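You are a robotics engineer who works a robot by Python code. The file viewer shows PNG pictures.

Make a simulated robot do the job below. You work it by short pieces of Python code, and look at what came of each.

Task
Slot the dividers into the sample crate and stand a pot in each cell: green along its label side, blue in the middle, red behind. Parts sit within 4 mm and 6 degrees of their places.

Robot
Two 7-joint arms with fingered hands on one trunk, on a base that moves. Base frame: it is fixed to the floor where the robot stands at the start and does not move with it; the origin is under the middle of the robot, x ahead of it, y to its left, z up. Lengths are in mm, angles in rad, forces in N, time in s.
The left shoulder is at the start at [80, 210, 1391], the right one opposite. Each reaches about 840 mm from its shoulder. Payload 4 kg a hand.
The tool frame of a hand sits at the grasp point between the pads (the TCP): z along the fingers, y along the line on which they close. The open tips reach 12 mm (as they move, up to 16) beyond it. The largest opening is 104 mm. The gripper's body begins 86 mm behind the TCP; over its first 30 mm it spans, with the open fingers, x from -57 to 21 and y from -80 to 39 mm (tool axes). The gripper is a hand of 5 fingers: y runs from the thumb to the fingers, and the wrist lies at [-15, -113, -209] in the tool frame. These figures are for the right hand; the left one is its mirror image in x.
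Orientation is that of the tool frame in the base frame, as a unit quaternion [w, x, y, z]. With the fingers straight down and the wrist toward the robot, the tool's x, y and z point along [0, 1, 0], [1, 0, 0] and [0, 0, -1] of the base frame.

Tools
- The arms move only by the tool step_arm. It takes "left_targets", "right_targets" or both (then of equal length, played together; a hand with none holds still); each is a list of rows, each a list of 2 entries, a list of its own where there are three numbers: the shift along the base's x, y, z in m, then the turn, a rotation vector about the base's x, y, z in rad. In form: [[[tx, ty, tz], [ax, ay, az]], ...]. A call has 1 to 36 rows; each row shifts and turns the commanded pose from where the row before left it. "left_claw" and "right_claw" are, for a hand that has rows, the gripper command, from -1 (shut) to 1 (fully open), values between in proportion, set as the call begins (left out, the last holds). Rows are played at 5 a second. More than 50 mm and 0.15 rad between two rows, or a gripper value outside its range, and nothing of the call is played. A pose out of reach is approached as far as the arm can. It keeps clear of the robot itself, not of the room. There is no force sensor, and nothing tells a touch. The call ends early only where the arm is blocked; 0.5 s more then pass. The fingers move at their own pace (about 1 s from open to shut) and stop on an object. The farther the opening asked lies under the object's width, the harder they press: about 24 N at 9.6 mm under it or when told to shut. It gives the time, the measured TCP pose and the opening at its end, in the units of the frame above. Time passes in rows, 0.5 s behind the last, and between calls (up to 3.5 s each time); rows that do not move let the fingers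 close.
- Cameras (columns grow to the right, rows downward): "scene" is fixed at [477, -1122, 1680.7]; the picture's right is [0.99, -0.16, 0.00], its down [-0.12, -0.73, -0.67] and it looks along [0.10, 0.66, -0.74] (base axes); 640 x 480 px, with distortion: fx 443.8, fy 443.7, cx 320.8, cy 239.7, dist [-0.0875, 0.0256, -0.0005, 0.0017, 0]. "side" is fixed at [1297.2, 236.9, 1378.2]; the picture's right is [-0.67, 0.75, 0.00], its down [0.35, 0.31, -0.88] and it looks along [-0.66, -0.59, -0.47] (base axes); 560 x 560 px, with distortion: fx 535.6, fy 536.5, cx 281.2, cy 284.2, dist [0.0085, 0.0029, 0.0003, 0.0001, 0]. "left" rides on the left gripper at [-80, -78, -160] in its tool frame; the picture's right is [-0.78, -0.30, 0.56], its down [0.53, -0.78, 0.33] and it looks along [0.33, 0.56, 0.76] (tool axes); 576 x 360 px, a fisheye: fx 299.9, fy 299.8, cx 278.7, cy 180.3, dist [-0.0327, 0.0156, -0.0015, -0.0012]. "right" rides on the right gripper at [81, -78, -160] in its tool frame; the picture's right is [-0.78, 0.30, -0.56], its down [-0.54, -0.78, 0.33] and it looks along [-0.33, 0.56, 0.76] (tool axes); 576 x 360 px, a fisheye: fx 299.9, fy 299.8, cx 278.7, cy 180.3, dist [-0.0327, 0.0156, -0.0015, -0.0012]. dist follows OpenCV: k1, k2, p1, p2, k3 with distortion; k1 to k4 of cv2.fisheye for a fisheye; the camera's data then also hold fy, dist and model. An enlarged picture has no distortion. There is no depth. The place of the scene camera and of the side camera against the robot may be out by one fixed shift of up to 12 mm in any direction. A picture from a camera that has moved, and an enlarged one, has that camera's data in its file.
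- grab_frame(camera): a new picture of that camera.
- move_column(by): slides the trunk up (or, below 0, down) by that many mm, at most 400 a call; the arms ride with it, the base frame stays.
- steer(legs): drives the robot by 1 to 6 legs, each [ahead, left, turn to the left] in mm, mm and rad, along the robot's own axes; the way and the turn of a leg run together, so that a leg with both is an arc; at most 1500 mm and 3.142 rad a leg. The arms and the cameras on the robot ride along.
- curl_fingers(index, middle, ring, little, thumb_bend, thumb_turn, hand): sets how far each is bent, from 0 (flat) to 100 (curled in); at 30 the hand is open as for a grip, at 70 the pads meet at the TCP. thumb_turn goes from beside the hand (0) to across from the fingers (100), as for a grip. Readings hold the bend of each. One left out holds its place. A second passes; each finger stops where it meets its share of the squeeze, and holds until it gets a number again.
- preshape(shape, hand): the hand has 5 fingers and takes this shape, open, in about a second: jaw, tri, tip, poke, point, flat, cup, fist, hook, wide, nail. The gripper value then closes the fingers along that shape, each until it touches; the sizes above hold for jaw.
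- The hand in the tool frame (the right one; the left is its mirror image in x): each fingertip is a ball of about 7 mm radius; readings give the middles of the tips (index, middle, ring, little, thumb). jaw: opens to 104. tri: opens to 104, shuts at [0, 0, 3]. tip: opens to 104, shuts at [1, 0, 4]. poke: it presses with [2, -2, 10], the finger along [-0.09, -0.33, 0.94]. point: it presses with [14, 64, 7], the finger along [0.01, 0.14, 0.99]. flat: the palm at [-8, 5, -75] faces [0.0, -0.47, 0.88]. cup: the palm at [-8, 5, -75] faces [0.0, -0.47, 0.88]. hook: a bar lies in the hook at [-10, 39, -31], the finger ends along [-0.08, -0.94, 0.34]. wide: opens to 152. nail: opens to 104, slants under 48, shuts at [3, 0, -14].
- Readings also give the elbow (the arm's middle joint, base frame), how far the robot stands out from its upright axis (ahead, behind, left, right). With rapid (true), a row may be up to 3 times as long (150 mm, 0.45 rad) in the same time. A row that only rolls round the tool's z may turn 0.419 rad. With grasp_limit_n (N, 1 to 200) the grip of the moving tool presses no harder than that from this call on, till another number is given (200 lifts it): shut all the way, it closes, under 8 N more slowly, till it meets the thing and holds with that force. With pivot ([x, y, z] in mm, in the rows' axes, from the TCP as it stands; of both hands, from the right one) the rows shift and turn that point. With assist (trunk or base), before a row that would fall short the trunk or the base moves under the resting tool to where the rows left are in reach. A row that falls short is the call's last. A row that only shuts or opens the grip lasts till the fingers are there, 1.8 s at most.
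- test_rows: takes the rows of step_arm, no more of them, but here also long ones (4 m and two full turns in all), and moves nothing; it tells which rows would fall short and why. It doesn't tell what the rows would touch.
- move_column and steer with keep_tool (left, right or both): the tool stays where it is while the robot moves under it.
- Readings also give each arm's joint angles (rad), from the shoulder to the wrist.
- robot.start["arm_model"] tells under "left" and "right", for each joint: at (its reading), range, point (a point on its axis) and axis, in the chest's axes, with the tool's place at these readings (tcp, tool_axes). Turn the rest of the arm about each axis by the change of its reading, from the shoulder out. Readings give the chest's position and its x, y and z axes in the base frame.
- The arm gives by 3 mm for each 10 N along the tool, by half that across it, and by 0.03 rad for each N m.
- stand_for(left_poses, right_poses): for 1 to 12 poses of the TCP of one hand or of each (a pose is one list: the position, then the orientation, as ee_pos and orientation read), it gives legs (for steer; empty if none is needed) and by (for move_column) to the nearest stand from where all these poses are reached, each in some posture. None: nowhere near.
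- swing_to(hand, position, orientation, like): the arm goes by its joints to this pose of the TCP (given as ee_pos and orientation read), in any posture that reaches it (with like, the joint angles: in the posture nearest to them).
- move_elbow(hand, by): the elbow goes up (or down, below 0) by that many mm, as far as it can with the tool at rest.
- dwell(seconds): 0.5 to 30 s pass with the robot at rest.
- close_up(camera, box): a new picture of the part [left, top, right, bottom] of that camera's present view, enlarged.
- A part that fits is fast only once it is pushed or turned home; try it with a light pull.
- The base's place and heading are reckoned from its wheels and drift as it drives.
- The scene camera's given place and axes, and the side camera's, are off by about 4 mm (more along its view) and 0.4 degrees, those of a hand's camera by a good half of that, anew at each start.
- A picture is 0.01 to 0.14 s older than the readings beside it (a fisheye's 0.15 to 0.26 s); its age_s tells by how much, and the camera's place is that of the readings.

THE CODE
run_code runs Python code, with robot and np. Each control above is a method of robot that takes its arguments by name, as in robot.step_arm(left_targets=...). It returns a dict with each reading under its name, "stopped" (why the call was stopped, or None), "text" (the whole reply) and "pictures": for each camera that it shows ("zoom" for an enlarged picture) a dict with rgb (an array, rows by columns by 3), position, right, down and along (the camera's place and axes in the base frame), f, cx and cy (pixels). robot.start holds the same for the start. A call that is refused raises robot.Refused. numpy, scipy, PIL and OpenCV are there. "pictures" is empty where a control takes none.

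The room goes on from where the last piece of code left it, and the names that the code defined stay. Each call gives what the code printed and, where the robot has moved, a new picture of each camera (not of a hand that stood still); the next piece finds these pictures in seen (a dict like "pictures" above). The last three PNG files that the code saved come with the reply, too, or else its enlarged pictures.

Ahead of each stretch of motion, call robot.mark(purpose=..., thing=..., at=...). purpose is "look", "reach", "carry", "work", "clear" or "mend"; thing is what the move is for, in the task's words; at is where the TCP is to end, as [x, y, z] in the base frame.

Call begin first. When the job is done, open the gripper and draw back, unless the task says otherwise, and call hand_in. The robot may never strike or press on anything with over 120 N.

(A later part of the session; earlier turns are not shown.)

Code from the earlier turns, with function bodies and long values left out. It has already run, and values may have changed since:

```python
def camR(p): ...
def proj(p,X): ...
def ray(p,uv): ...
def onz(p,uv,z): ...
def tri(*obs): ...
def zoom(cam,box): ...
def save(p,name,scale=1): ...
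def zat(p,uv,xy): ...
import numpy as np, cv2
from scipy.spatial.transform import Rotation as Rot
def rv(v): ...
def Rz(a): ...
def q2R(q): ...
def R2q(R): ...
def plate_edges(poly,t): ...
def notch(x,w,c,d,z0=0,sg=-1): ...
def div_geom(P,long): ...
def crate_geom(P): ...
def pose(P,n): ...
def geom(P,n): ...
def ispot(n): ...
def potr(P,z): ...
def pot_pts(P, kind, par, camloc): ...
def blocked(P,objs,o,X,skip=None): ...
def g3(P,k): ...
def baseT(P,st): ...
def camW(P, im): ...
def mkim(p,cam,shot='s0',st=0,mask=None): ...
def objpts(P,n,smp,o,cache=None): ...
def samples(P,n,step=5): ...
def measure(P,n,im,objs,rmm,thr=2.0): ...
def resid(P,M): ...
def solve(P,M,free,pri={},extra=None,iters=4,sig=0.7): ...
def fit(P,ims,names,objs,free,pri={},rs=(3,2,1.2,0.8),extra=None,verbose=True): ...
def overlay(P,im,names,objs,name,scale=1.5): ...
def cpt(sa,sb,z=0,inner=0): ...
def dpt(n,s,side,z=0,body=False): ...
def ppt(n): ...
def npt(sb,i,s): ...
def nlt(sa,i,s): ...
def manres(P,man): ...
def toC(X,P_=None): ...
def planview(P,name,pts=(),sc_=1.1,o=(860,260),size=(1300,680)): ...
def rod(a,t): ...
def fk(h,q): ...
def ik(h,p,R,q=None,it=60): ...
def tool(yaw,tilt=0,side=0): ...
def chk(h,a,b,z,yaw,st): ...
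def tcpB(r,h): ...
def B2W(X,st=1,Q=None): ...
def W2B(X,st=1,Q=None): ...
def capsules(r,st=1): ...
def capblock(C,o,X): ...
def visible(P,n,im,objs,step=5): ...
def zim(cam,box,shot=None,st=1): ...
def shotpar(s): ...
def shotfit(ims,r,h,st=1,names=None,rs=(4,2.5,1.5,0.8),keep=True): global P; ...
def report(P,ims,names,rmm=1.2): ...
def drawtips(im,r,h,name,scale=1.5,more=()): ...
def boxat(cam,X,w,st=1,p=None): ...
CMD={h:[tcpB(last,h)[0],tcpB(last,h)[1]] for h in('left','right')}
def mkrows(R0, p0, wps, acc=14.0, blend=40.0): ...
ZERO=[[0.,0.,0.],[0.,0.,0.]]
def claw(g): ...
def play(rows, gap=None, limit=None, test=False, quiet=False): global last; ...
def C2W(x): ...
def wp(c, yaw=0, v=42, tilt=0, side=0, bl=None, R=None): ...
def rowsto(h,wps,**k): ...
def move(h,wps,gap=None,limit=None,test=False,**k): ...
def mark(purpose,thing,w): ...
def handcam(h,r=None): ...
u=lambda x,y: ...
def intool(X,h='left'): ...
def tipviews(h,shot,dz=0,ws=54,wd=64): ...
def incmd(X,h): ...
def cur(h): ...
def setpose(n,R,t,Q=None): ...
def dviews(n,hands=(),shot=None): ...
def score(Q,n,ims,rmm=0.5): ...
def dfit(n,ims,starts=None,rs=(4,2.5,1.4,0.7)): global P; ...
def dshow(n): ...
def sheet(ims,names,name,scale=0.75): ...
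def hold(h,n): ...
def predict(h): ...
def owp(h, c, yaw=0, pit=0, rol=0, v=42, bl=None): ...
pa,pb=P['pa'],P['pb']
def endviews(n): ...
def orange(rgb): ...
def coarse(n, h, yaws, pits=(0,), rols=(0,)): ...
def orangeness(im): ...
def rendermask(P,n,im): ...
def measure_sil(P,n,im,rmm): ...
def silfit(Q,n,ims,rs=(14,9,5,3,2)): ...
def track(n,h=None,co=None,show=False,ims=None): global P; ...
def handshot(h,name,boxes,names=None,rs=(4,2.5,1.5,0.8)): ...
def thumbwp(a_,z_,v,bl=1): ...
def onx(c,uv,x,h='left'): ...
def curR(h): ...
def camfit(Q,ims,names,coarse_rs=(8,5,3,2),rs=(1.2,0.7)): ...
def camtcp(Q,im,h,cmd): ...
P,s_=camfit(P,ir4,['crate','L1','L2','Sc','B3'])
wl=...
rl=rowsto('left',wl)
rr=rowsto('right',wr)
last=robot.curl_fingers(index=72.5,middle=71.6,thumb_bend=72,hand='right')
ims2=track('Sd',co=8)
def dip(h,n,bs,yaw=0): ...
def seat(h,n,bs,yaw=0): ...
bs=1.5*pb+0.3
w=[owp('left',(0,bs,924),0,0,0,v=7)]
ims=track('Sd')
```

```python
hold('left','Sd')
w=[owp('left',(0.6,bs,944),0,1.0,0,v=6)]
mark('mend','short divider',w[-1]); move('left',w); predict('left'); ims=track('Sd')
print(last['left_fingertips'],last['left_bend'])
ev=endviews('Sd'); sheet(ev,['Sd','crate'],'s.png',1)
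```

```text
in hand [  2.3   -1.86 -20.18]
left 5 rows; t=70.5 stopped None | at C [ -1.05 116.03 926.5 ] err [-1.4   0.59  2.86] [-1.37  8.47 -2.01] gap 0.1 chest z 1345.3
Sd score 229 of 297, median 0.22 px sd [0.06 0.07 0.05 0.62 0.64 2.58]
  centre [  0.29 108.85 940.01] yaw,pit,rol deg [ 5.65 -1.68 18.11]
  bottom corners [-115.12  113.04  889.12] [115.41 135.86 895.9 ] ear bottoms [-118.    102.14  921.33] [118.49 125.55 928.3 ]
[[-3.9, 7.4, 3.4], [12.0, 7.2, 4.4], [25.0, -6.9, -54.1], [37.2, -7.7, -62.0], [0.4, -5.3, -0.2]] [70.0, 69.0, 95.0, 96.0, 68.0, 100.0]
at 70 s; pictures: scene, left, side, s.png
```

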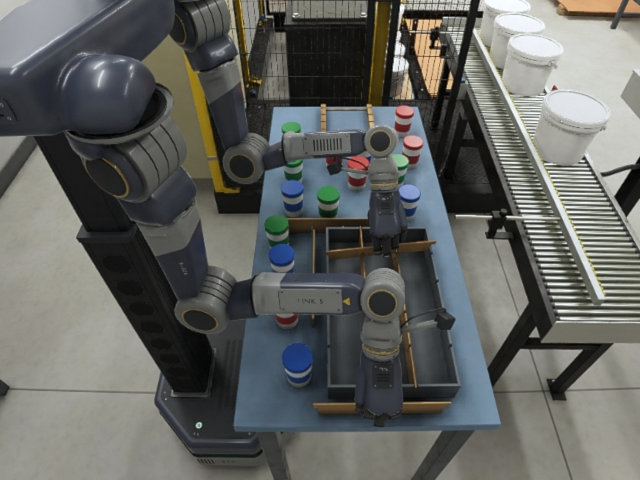

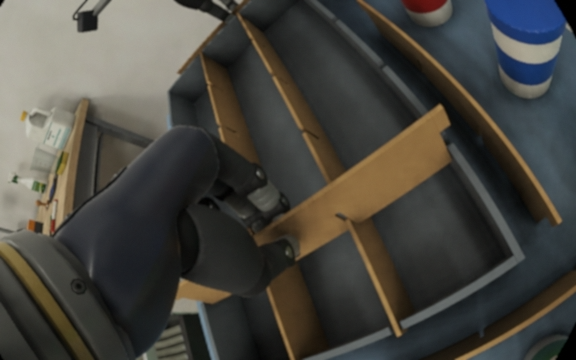

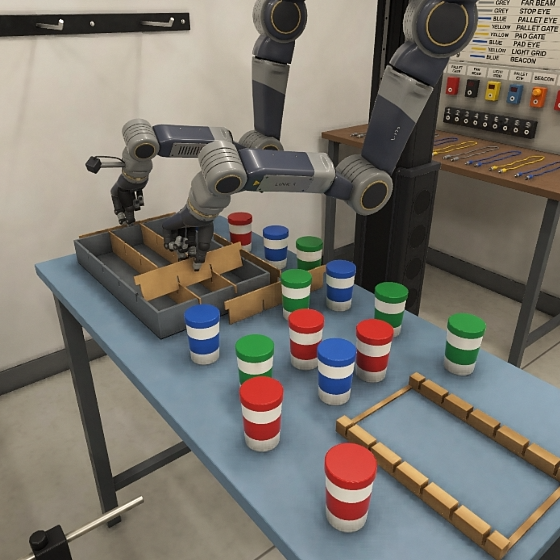

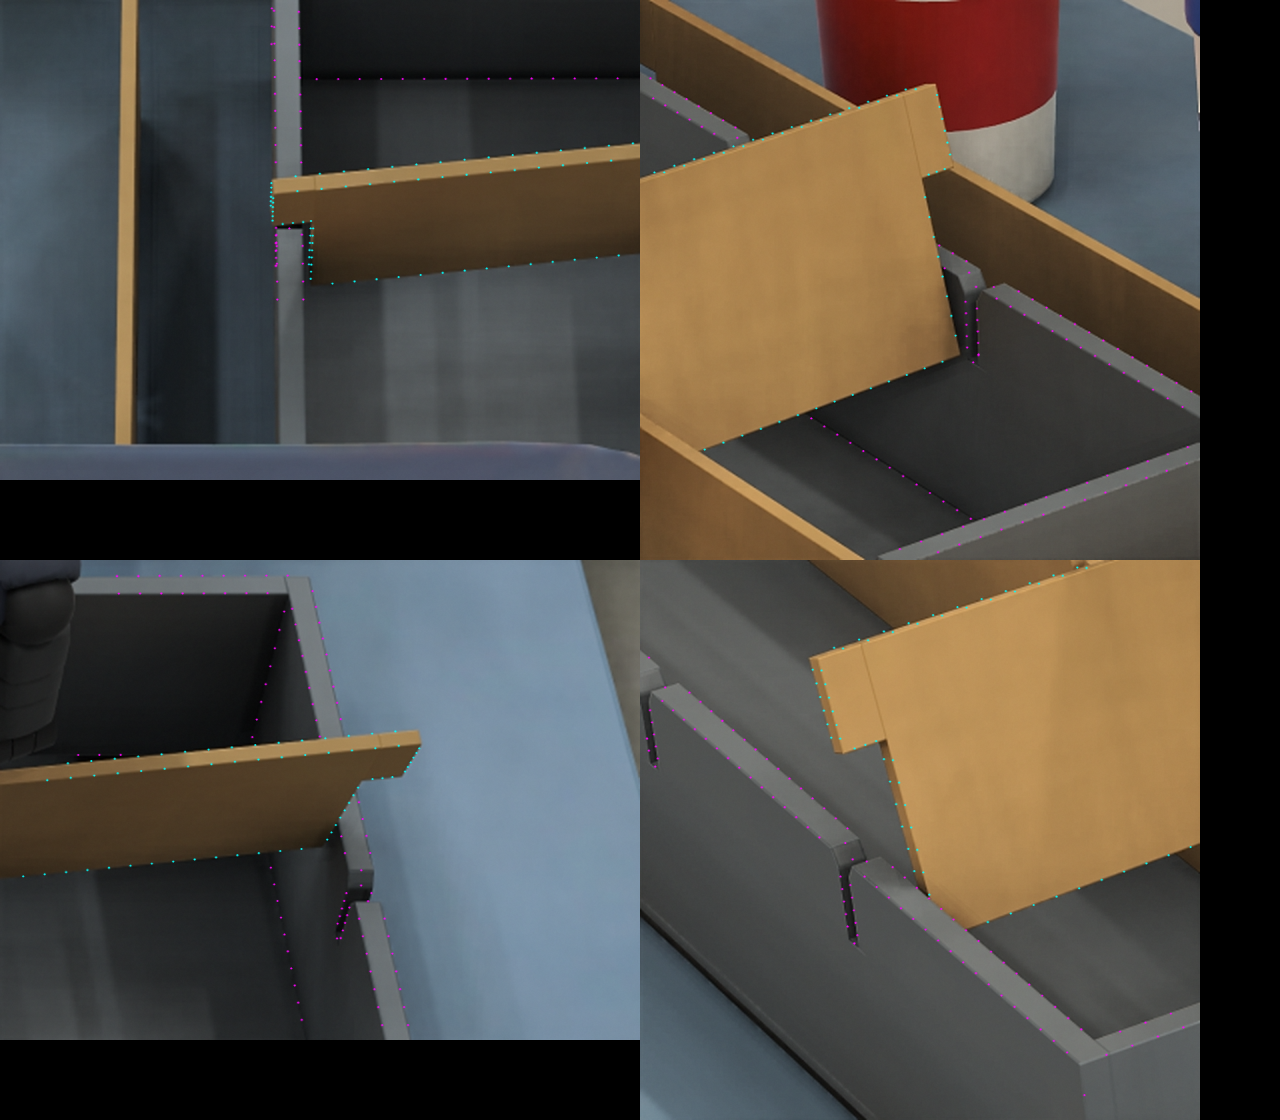

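```python
hold('left','Sd')
w=[owp('left',(0,bs,939),0,0,0,v=16)]
mark('mend','short divider',w[-1]); move('left',w); predict('left'); ims=track('Sd',co=5)
print(last['left_fingertips'],last['left_bend'])
sheet(ims,['Sd'],'s.png',0.8)
```

```text
in hand [  1.57   6.34 -16.48]
left 7 rows; t=72.2 stopped None | at C [ -2.43 119.05 922.9 ] err [-2.6   1.19  1.58] [1.95 8.1  0.55] gap 0.1 chest z 1345.7
coarse [ 1.78  5.   -1.5   0.  ]
Sd score 234 of 288, median 0.21 px sd [0.06 0.07 0.06 0.64 0.71 2.78]
  centre [ -1.36 119.64 939.41] yaw,pit,rol deg [ 5.27 -1.61 -6.42]
  bottom corners [-114.8   103.55  886.49] [115.88 124.83 893.  ] ear bottoms [-119.08  106.98  920.18] [117.58 128.81 926.85]
[[-4.3, 7.3, 3.6], [11.0, 5.0, 1.6], [25.0, -6.9, -54.1], [37.2, -7.7, -62.0], [-0.3, -5.9, 0.6]] [71.0, 71.0, 95.0, 96.0, 67.0, 100.0]
at 72 s; pictures: scene, left, side, s.png
```

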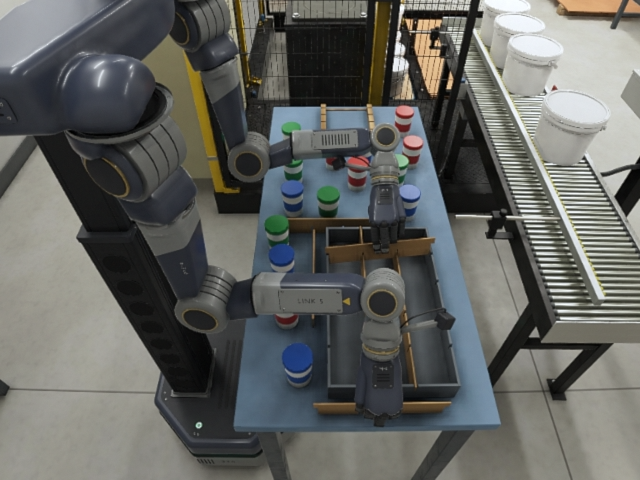

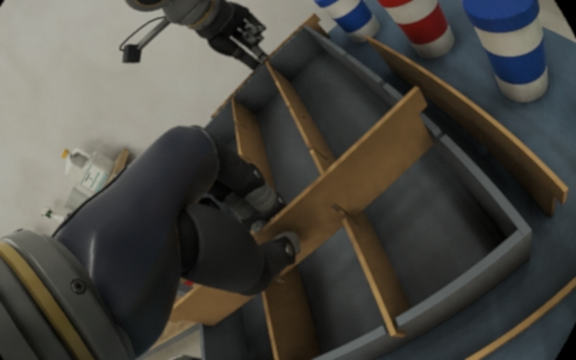

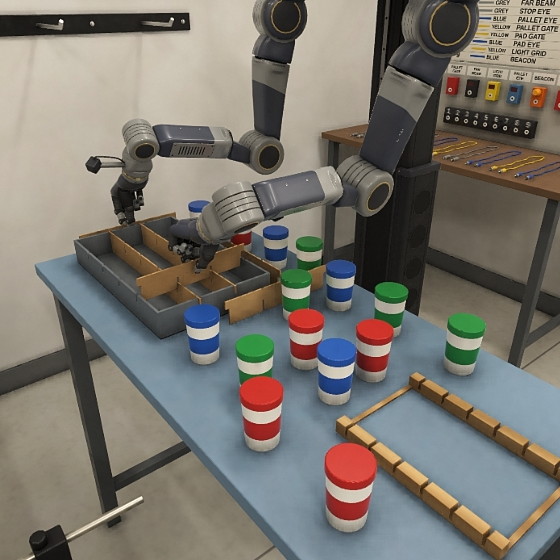

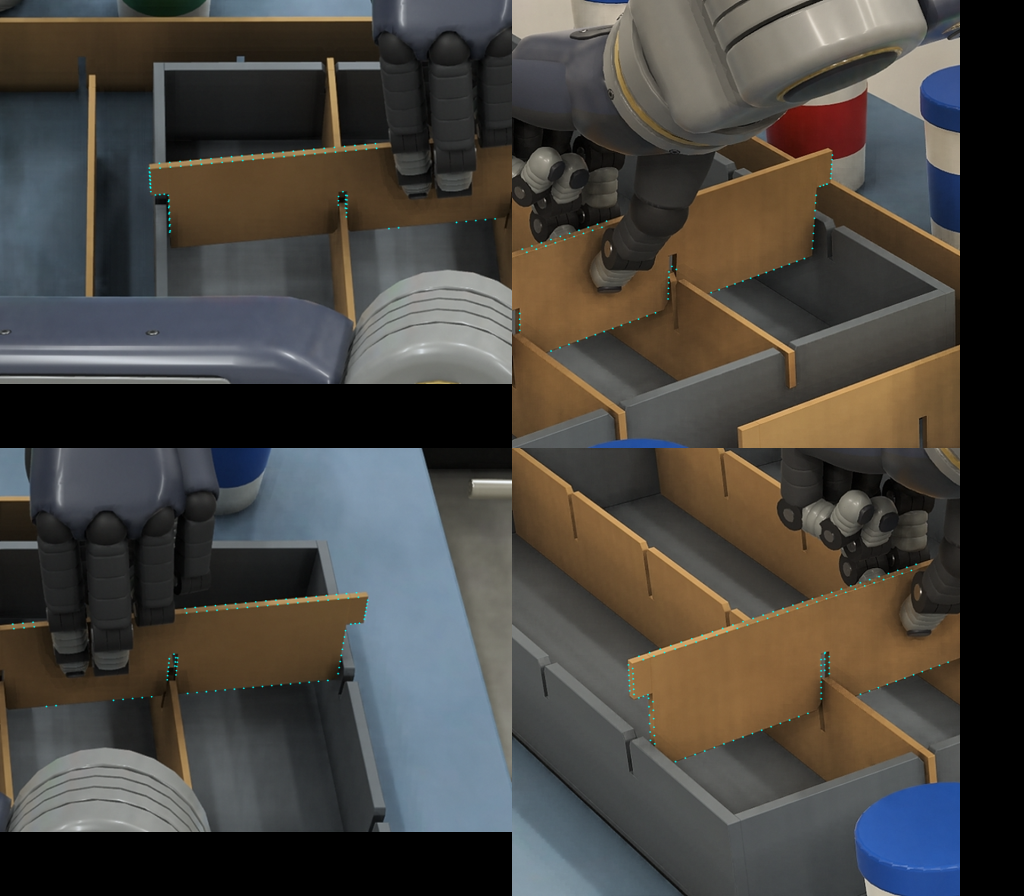

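```python
hold('left','Sd')
c0=cur('left')
w=[wp(c0+[0.8,0,23],R=curR('left'),v=8)]
mark('mend','short divider',w[-1]); move('left',w); predict('left'); ims=track('Sd',co=8)
last=robot.dwell(seconds=0.5); ims=track('Sd')
print(last['left_fingertips'],last['left_bend'],np.degrees(Rot.from_matrix(curR('left')@tool(-np.pi/2).T).as_rotvec()))
for n in ('L1','L2'): track(n)
sheet(ims,['Sd'],'s.png',0.8)
```

```text
in hand [  0.08   4.02 -17.77]
left 3 rows; t=73.1 stopped None | at C [ -2.03 119.11 946.  ] err [-2.99  1.31  1.68] [3.68 5.9  0.91] gap 0.1 chest z 1345.8
coarse [ 1.78  2.   -1.5   0.  ]
Sd score 300 of 379, median 0.26 px sd [0.05 0.07 0.05 0.57 0.57 2.26]
  centre [ -1.29 120.56 961.98] yaw,pit,rol deg [ 7.78 -2.99 -8.63]
  bottom corners [-112.38   97.79  906.58] [116.93 129.14 918.65] ear bottoms [-117.77  102.21  940.  ] [117.47 134.37 952.38]
Sd score 301 of 373, median 0.24 px sd [0.05 0.07 0.05 0.56 0.57 2.21]
  centre [ -1.54 120.91 961.67] yaw,pit,rol deg [ 7.84 -2.91 -8.61]
  bottom corners [-112.68   98.05  906.41] [116.61 129.62 918.18] ear bottoms [-118.03  102.45  939.83] [117.19 134.84 951.9 ]
[[-4.3, 7.3, 3.6], [10.7, 3.4, 2.3], [25.0, -6.9, -54.1], [37.2, -7.7, -62.0], [-0.3, -5.9, 0.6]] [71.0, 71.0, 95.0, 96.0, 67.0, 100.0] [-16.85  -5.22  -4.78]
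L1 score 263 of 281, median 0.09 px sd [0.16 0.22 0.13 0.37 0.57 5.24]
  centre [-38.55   0.64 904.68] yaw,pit,rol deg [90.    0.01  0.08]
  bottom corners [ -38.62 -192.97  854.7 ] [-38.63 194.24 854.66] ear bottoms [ -38.57 -195.97  888.7 ] [-38.58 197.24 888.66]
L2 score 324 of 340, median 0.08 px sd [0.1  0.2  0.09 0.28 0.56 4.13]
  centre [ 38.61   0.5  904.68] yaw,pit,rol deg [90.    0.04  0.11]
  bottom corners [  38.52 -193.14  854.8 ] [ 38.5  194.07 854.55] ear bottoms [  38.59 -196.12  888.8 ] [ 38.57 197.09 888.55]
at 74 s; pictures: scene, left, side, s.png
```

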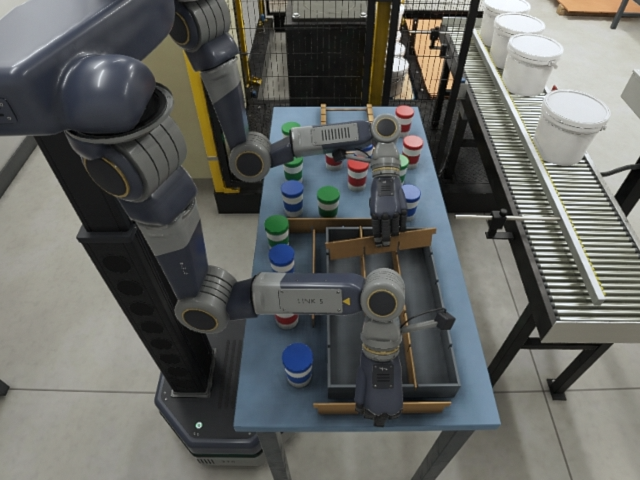

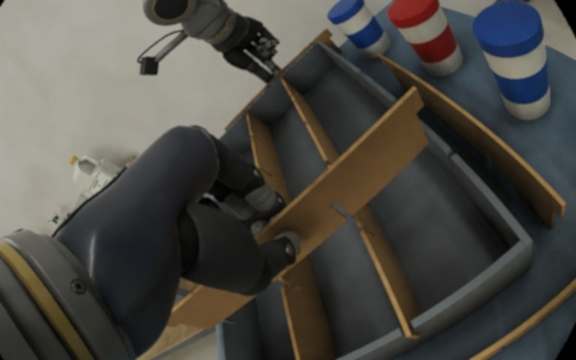

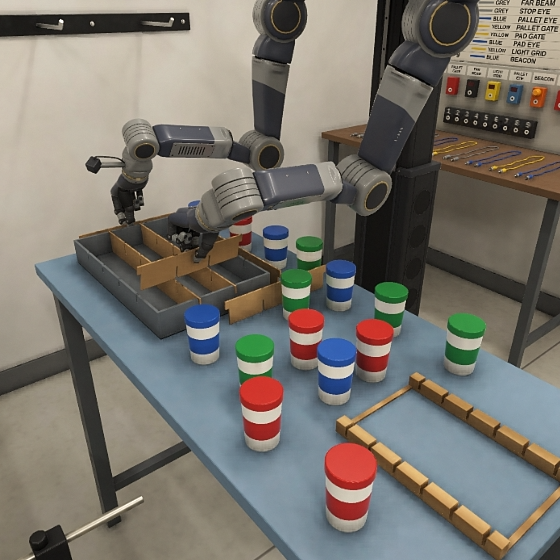

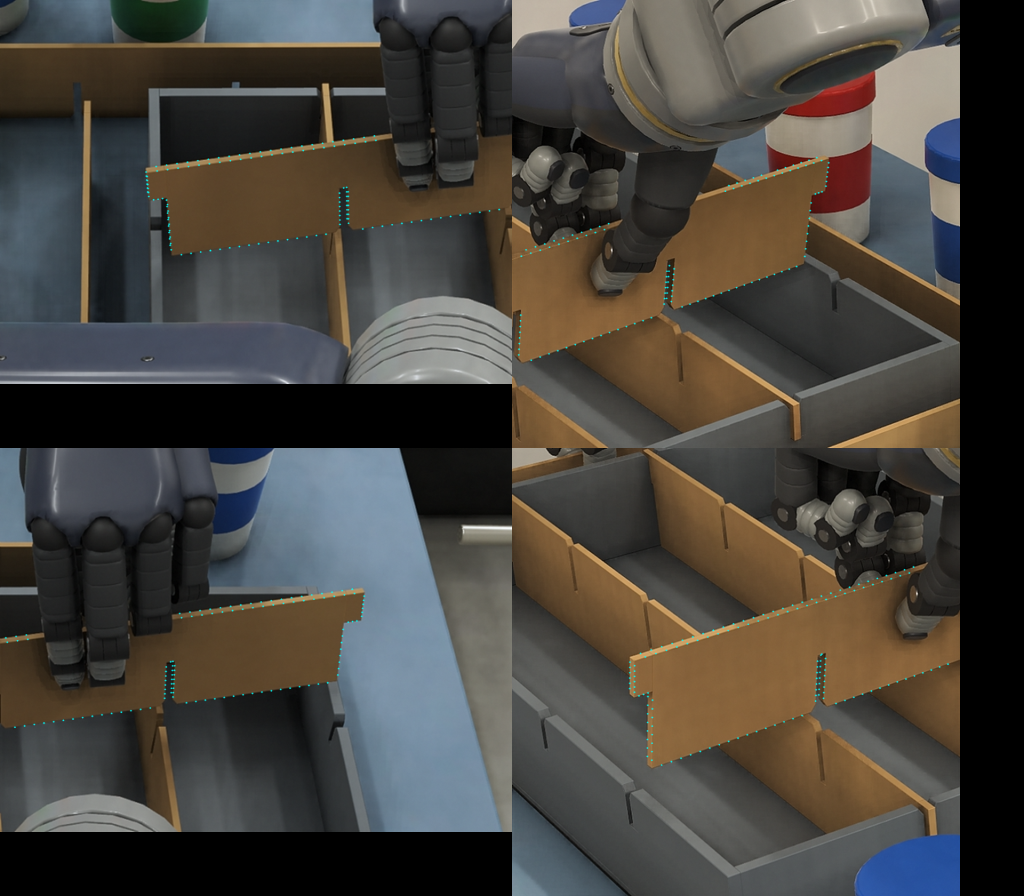

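```python
hold('left','Sd')
w=[owp('left',(0,bs+0.2,958),0,0,0,v=14)]
mark('carry','short divider',w[-1]); move('left',w); predict('left'); ims=track('Sd',co=4)
last=robot.dwell(seconds=0.5); ims=track('Sd')
```

```text
in hand [ -1.06   2.69 -17.51]
left 5 rows; t=74.8 stopped None | at C [ -1.55 117.27 941.3 ] err [-2.84  0.89  0.98] [0.56 6.99 1.55] gap 0.1 chest z 1345.8
coarse [1.79 0.   0.   0.  ]
Sd score 292 of 368, median 0.27 px sd [0.05 0.07 0.04 0.64 0.58 2.49]
  centre [ -0.21 117.21 958.64] yaw,pit,rol deg [ 0.37 -0.33 -0.57]
  bottom corners [-115.79  115.96  907.98] [115.95 117.47 909.31] ear bottoms [-118.99  116.27  941.96] [118.75 117.83 943.33]
Sd score 297 of 367, median 0.26 px sd [0.05 0.07 0.04 0.63 0.58 2.54]
  centre [ -0.31 117.   958.3 ] yaw,pit,rol deg [ 0.17 -0.04 -0.39]
  bottom corners [-116.15  116.32  908.23] [115.6  116.99 908.38] ear bottoms [-119.17  116.54  942.22] [118.58 117.23 942.38]
at 75 s; pictures: scene, left, side, 506_zoom.png, 507_zoom.png, 508_zoom.png
```

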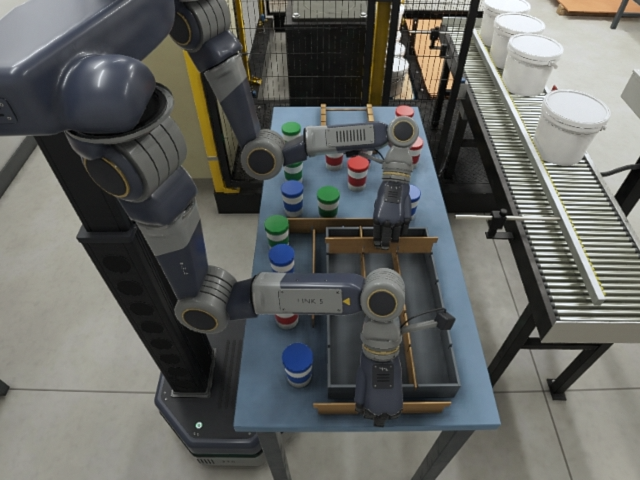

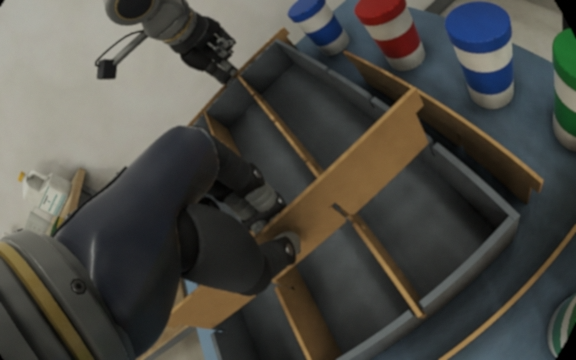

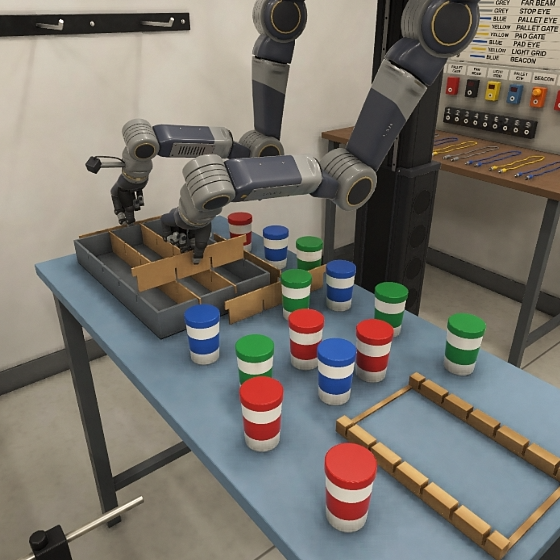

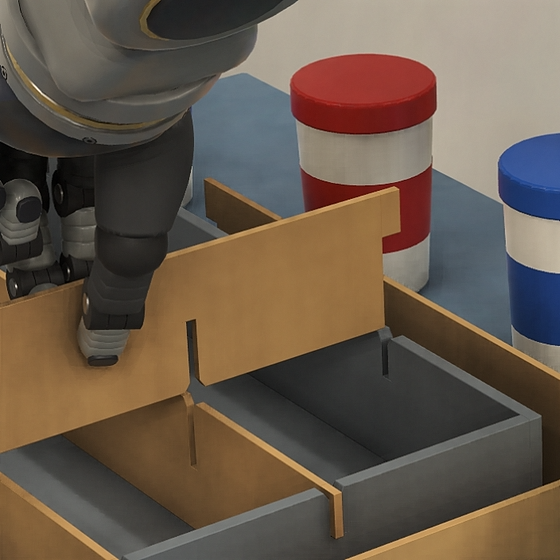

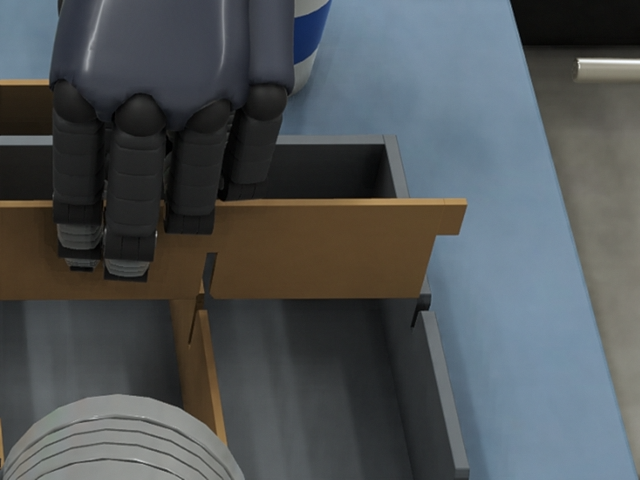

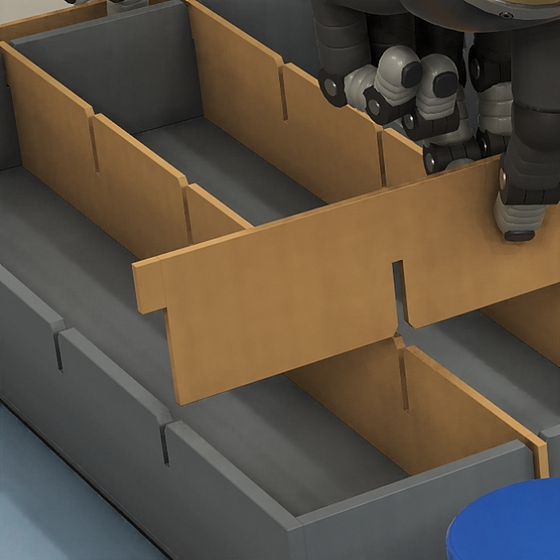

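```python
hold('left','Sd')
w=[owp('left',(0.25,bs,955.5),0,0,0,v=3,bl=.5),owp('left',(0.25,bs,943),0,0,0,v=5)]
mark('work','short divider',w[-1]); move('left',w); predict('left'); ims=track('Sd')
```

```text
in hand [ -1.33   2.94 -17.78]
left 4 rows; t=76.5 stopped None | at C [ -0.9  116.36 927.6 ] err [-2.89 -0.09  2.59] [-0.28  7.78 -1.95] gap 0.1 chest z 1345.8
Sd score 262 of 333, median 0.31 px sd [0.05 0.07 0.05 0.65 0.6  2.53]
  centre [  0.02 116.85 943.38] yaw,pit,rol deg [-0.13  0.01 -0.09]
  bottom corners [-115.87  117.03  893.41] [115.88 116.51 893.35] ear bottoms [-118.86  117.09  927.41] [118.89 116.56 927.35]
at 76 s; pictures: scene, left, side, 512_zoom.png, 513_zoom.png, 514_zoom.png
```

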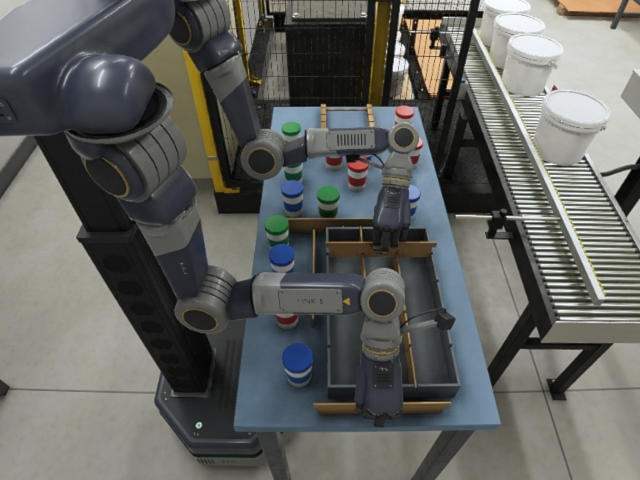

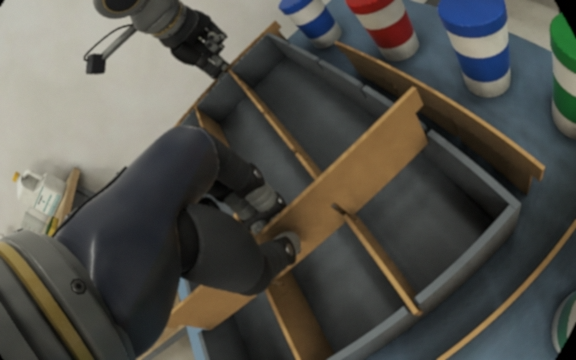

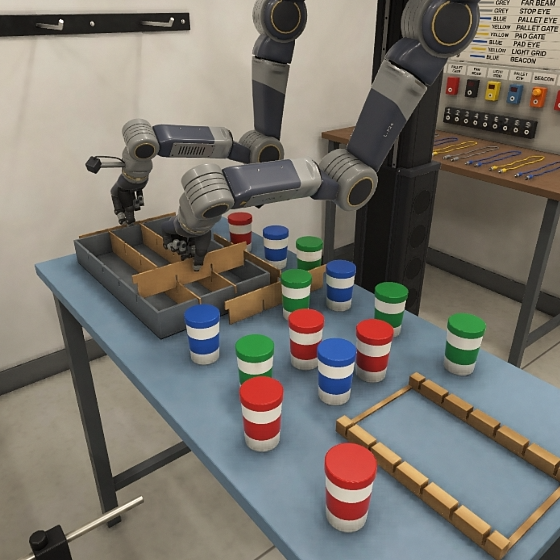

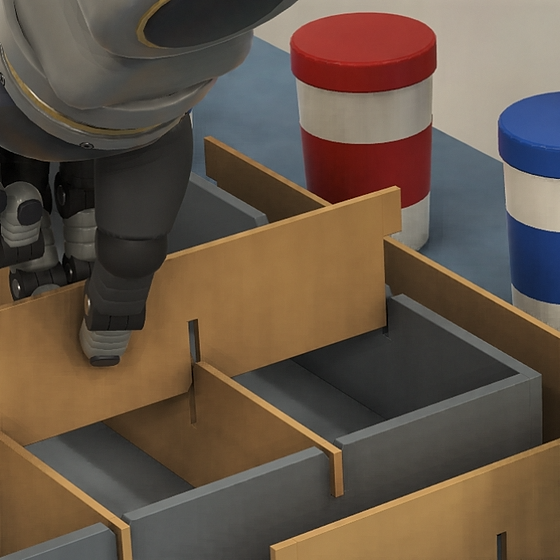

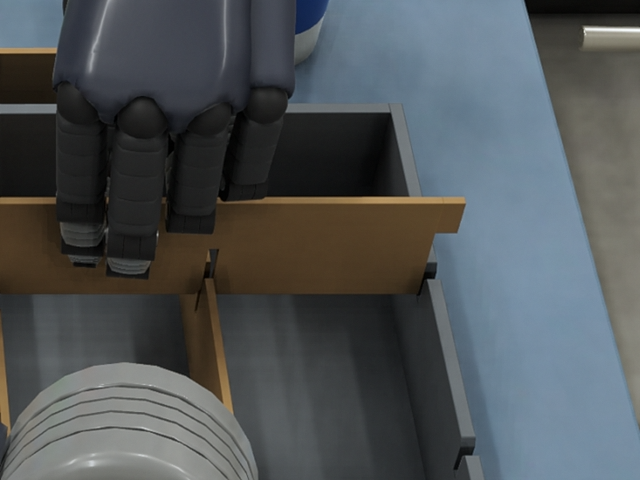

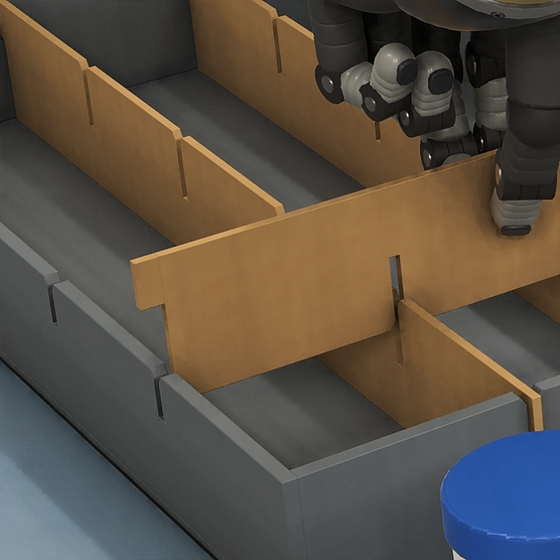

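```python
def lower(h,n,bs,zs,yaw=0,a0=0.25):
    for z in zs:
        hold(h,n)
        w=[owp(h,(a0,bs,z),yaw,0,0,v=7)]
        mark('work','short divider',w[-1]); move(h,w); predict(h); ims=track(n)
        if abs(np.degrees(P[n+'.pit']))>0.8 or abs(pose(P,n)[1][2]-z)>1.8: print('NOT FREE'); return False,ims
    return True,ims
ok,ims=lower('left','Sd',bs,[923,905])
sheet(ims,['Sd'],'s.png',0.7)
```

```text
in hand [ -1.52   3.14 -18.14]
left 3 rows; t=77.3 stopped None | at C [ -0.73 117.9  906.5 ] err [-2.74  1.32  1.87] [-1.82  8.26 -4.19] gap 0.1 chest z 1345.7
Sd score 186 of 227, median 0.19 px sd [0.07 0.07 0.05 0.7  0.61 3.59]
  centre [  0.27 116.88 922.56] yaw,pit,rol deg [-0.05 -0.03 -0.41]
  bottom corners [-115.58  116.62  872.5 ] [116.17 116.41 872.62] ear bottoms [-118.6   116.87  906.5 ] [119.15 116.65 906.63]
in hand [ -1.5    3.14 -17.69]
left 3 rows; t=78.3 stopped None | at C [ -0.22 117.88 889.3 ] err [-2.25  1.02  2.23] [0.21 3.53 1.4 ] gap 0.1 chest z 1345.8
Sd score 134 of 152, median 0.15 px sd [0.1  0.07 0.06 0.86 0.77 9.61]
  centre [  0.21 116.6  904.72] yaw,pit,rol deg [ 0.12  0.01 -0.46]
  bottom corners [-115.67  115.96  854.75] [116.08 116.44 854.7 ] ear bottoms [-118.67  116.23  888.75] [119.09 116.72 888.7 ]
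at 78 s; pictures: scene, left, side, s.png
```

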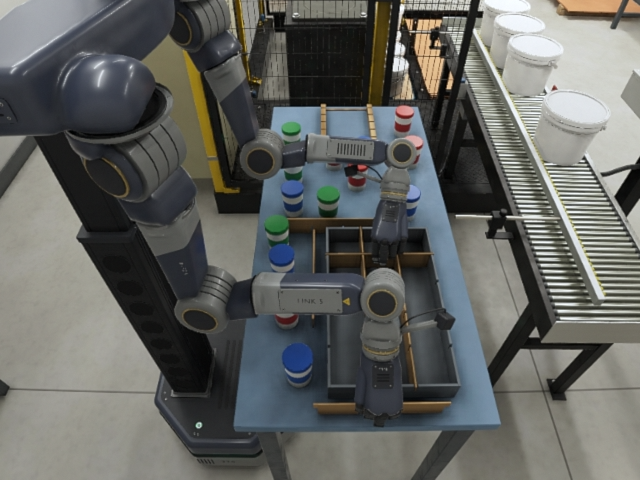

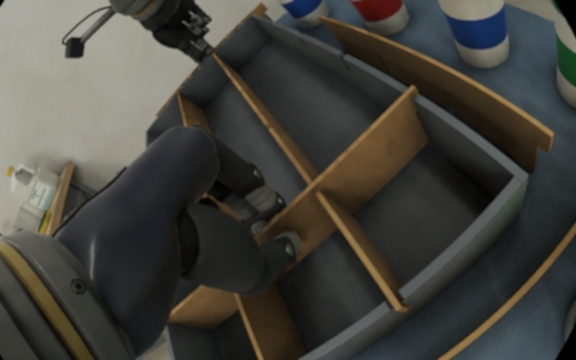

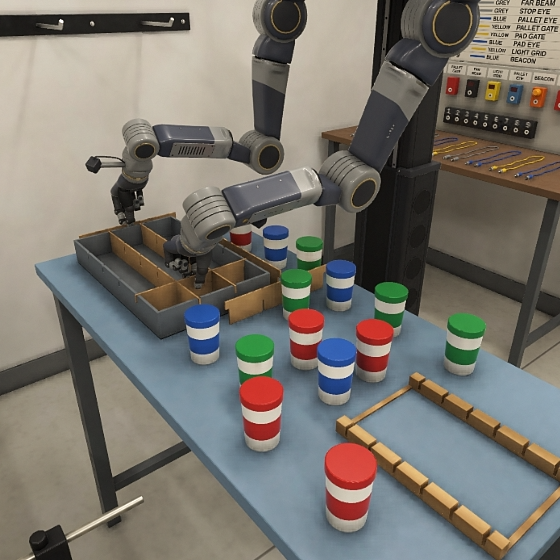

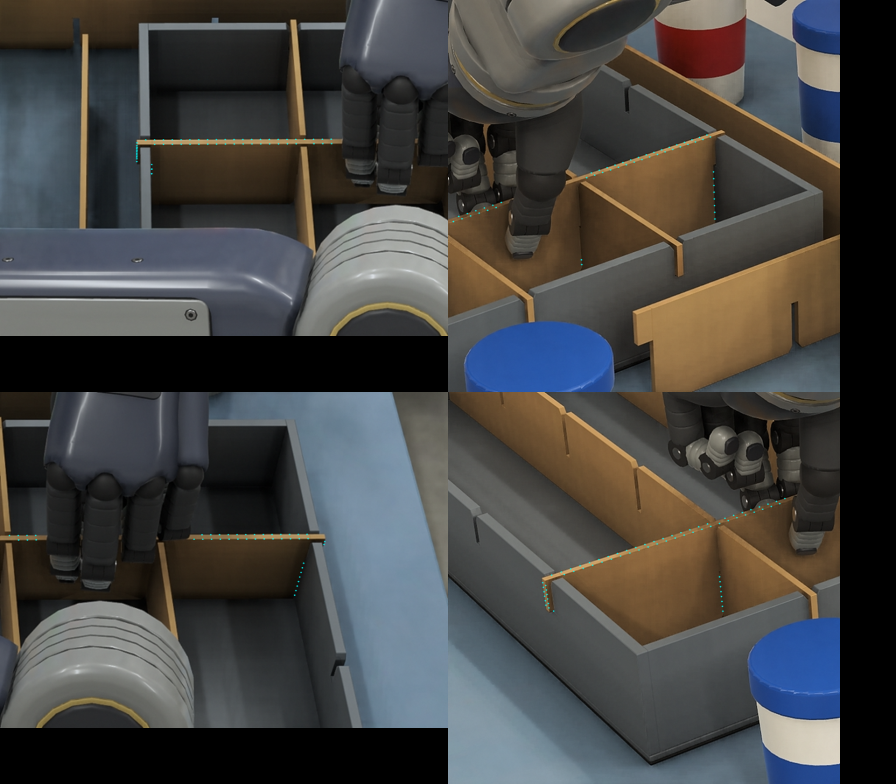

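```python
G3c=toC(pose(P,'G3')[1])
c0=cur('left')
wl=[wp(c0+[0,0,55],R=curR('left'),v=18,bl=20),wp((-70,230,1020),-40,bl=40),wp((G3c[0]+4,G3c[1],985),0,v=25)]
rl=[ZERO]*2+rowsto('left',wl)
ims=track('Sc'); hold('right','Sc')
wr=[owp('right',(-24,-229,922),-1,0,1,v=15,bl=12),owp('right',(-5,-228,985),0,v=28,bl=25),owp('right',(0,-1.5*pb,985),0,v=30,bl=18),owp('right',(0,-1.5*pb,965),0,v=12)]
rr=rowsto('right',wr)
mark('carry','short divider',wr[-1])
play({'left':rl,'right':rr},{'left':14})
predict('right'); ims=track('Sc',co=8); sheet(ims,['Sc'],'s.png',0.7); print(last['right_fingertips'])
```

```text
Sc score 158 of 171, median 0.14 px sd [0.08 0.06 0.06 0.6  0.91 3.61]
  centre [ -24.5  -228.54  899.87] yaw,pit,rol deg [0.15 0.02 1.49]
  bottom corners [-140.39 -227.54  849.94] [  91.36 -226.94  849.84] ear bottoms [-143.38 -228.43  883.93] [  94.37 -227.82  883.83]
in hand [-1.06 -1.75 -5.22]
left 22 rows; t=83.6 stopped None | at C [-115.33  287.73  986.1 ] err [-3.47  2.53  1.1 ] [-4.12  1.73 -0.04] gap 12.2 chest z 1347.6
right 22 rows; t=83.6 stopped None | at C [   2.37 -117.68  959.4 ] err [ 1.35  0.1  -0.26] [-2.1   2.86 -2.81] gap 0.0 chest z 1347.6
coarse [1.68 0.   0.   0.  ]
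Sc score 303 of 352, median 0.17 px sd [0.05 0.06 0.05 0.56 0.64 2.29]
  centre [   0.91 -115.69  965.31] yaw,pit,rol deg [0.09 0.02 0.03]
  bottom corners [-114.98 -115.83  915.36] [ 116.77 -115.48  915.27] ear bottoms [-117.97 -115.86  949.36] [ 119.78 -115.5   949.27]
[[7.0, 5.1, 3.1], [-12.0, 5.1, 1.6], [-25.4, -6.5, -55.1], [-37.3, -8.1, -63.0], [0.9, -8.6, 2.9]]
at 84 s; pictures: scene, right, left, side, s.png
```

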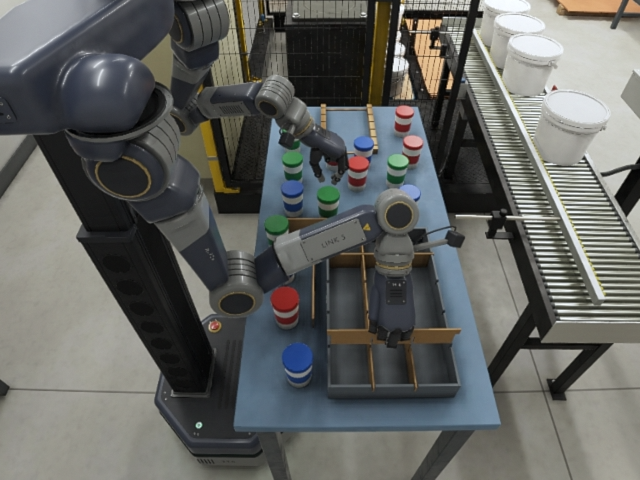

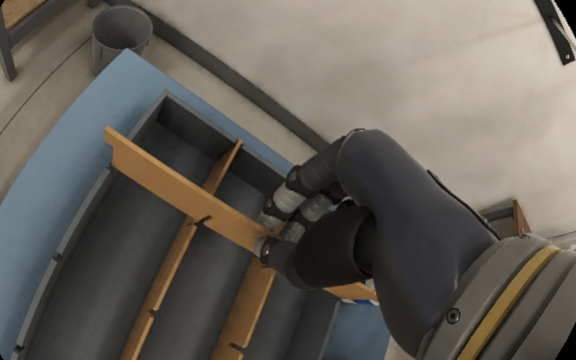

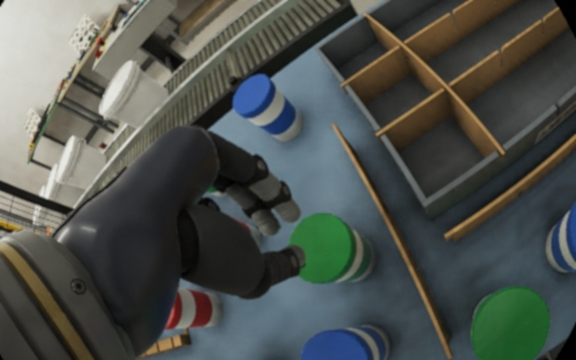

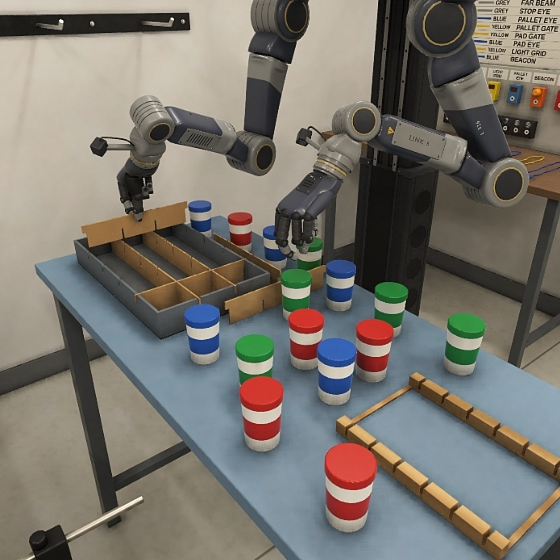

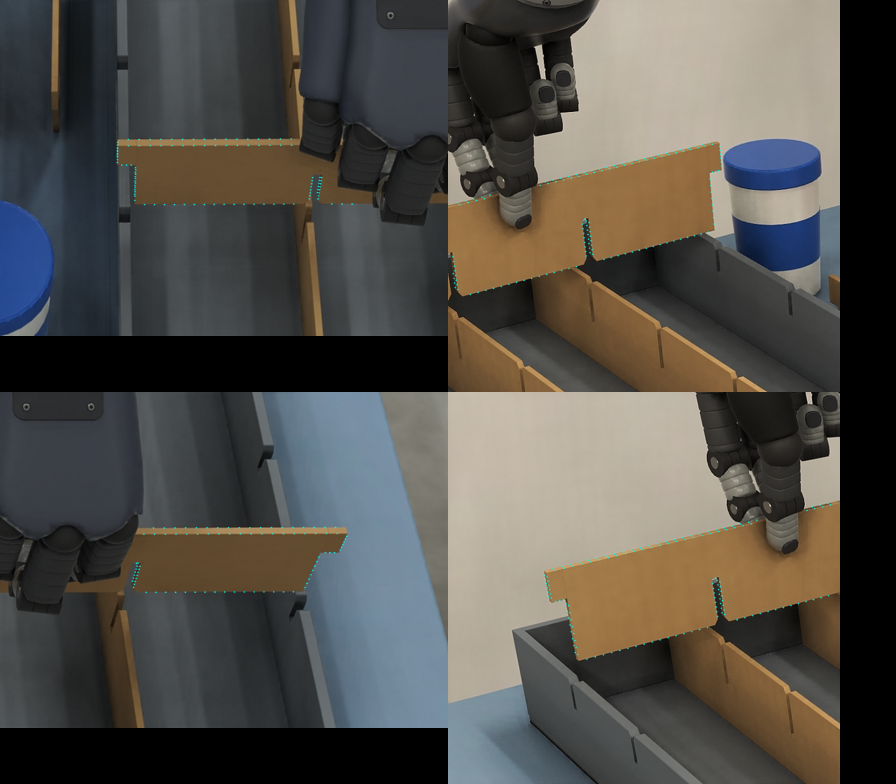

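```python
def lower(h,n,bs,zs,yaw=0,a0=0.1):
    for z in zs:
        hold(h,n); z0=pose(P,n)[1][2]
        w=([owp(h,(a0,bs,957),yaw,0,0,v=6,bl=1)] if z0>960 and z<956 else [])+[owp(h,(a0,bs,z),yaw,0,0,v=6 if z0>950 else 7)]
        mark('work','short divider',w[-1]); move(h,w); predict(h); ims=track(n)
        if abs(np.degrees(P[n+'.pit']))>0.8 or abs(pose(P,n)[1][2]-z)>1.8: print('NOT FREE'); return False,ims
    return True,ims
ok,ims=lower('right','Sc',-1.5*pb+0.3,[945,923,904.9])
sheet(ims,['Sc'],'s.png',0.7)
```

```text
in hand [-0.15 -2.73 -5.46]
right 4 rows; t=85.2 stopped None | at C [   0.71 -118.74  940.  ] err [ 0.45 -0.17  0.65] [-1.49  3.12 -1.31] gap 0.0 chest z 1347.6
Sc score 265 of 314, median 0.16 px sd [0.05 0.06 0.05 0.57 0.65 2.63]
  centre [  -0.42 -116.72  945.05] yaw,pit,rol deg [ 0.06  0.02 -0.04]
  bottom corners [-116.32 -116.88  895.09] [ 115.44 -116.62  895.02] ear bottoms [-119.31 -116.86  929.09] [ 118.45 -116.6   929.01]
in hand [-0.67 -2.36 -5.54]
right 4 rows; t=86.4 stopped None | at C [   0.52 -118.16  918.  ] err [-0.23  0.14  0.71] [-2.13  3.54 -0.19] gap 0.0 chest z 1347.6
Sc score 183 of 232, median 0.19 px sd [0.07 0.06 0.05 0.6  0.69 2.96]
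  centre [  -0.2  -116.58  923.98] yaw,pit,rol deg [ 0.05 -0.03 -0.08]
  bottom corners [-116.05 -116.75  873.91] [ 115.71 -116.55  874.05] ear bottoms [-119.07 -116.7   907.91] [ 118.69 -116.5   908.05]
in hand [-0.97 -2.2  -6.54]
right 3 rows; t=87.2 stopped None | at C [   0.25 -117.7   899.2 ] err [-0.75  0.44  0.99] [-3.41  5.15  0.75] gap 0.0 chest z 1347.6
Sc score 132 of 152, median 0.15 px sd [ 0.09  0.06  0.06  0.76  0.84 10.98]
  centre [  -0.34 -116.29  904.8 ] yaw,pit,rol deg [ 0.04 -0.05 -0.06]
  bottom corners [-116.17 -116.42  854.7 ] [ 115.59 -116.27  854.91] ear bottoms [-119.2  -116.39  888.69] [ 118.55 -116.24  888.91]
at 87 s; pictures: scene, right, side, s.png
```

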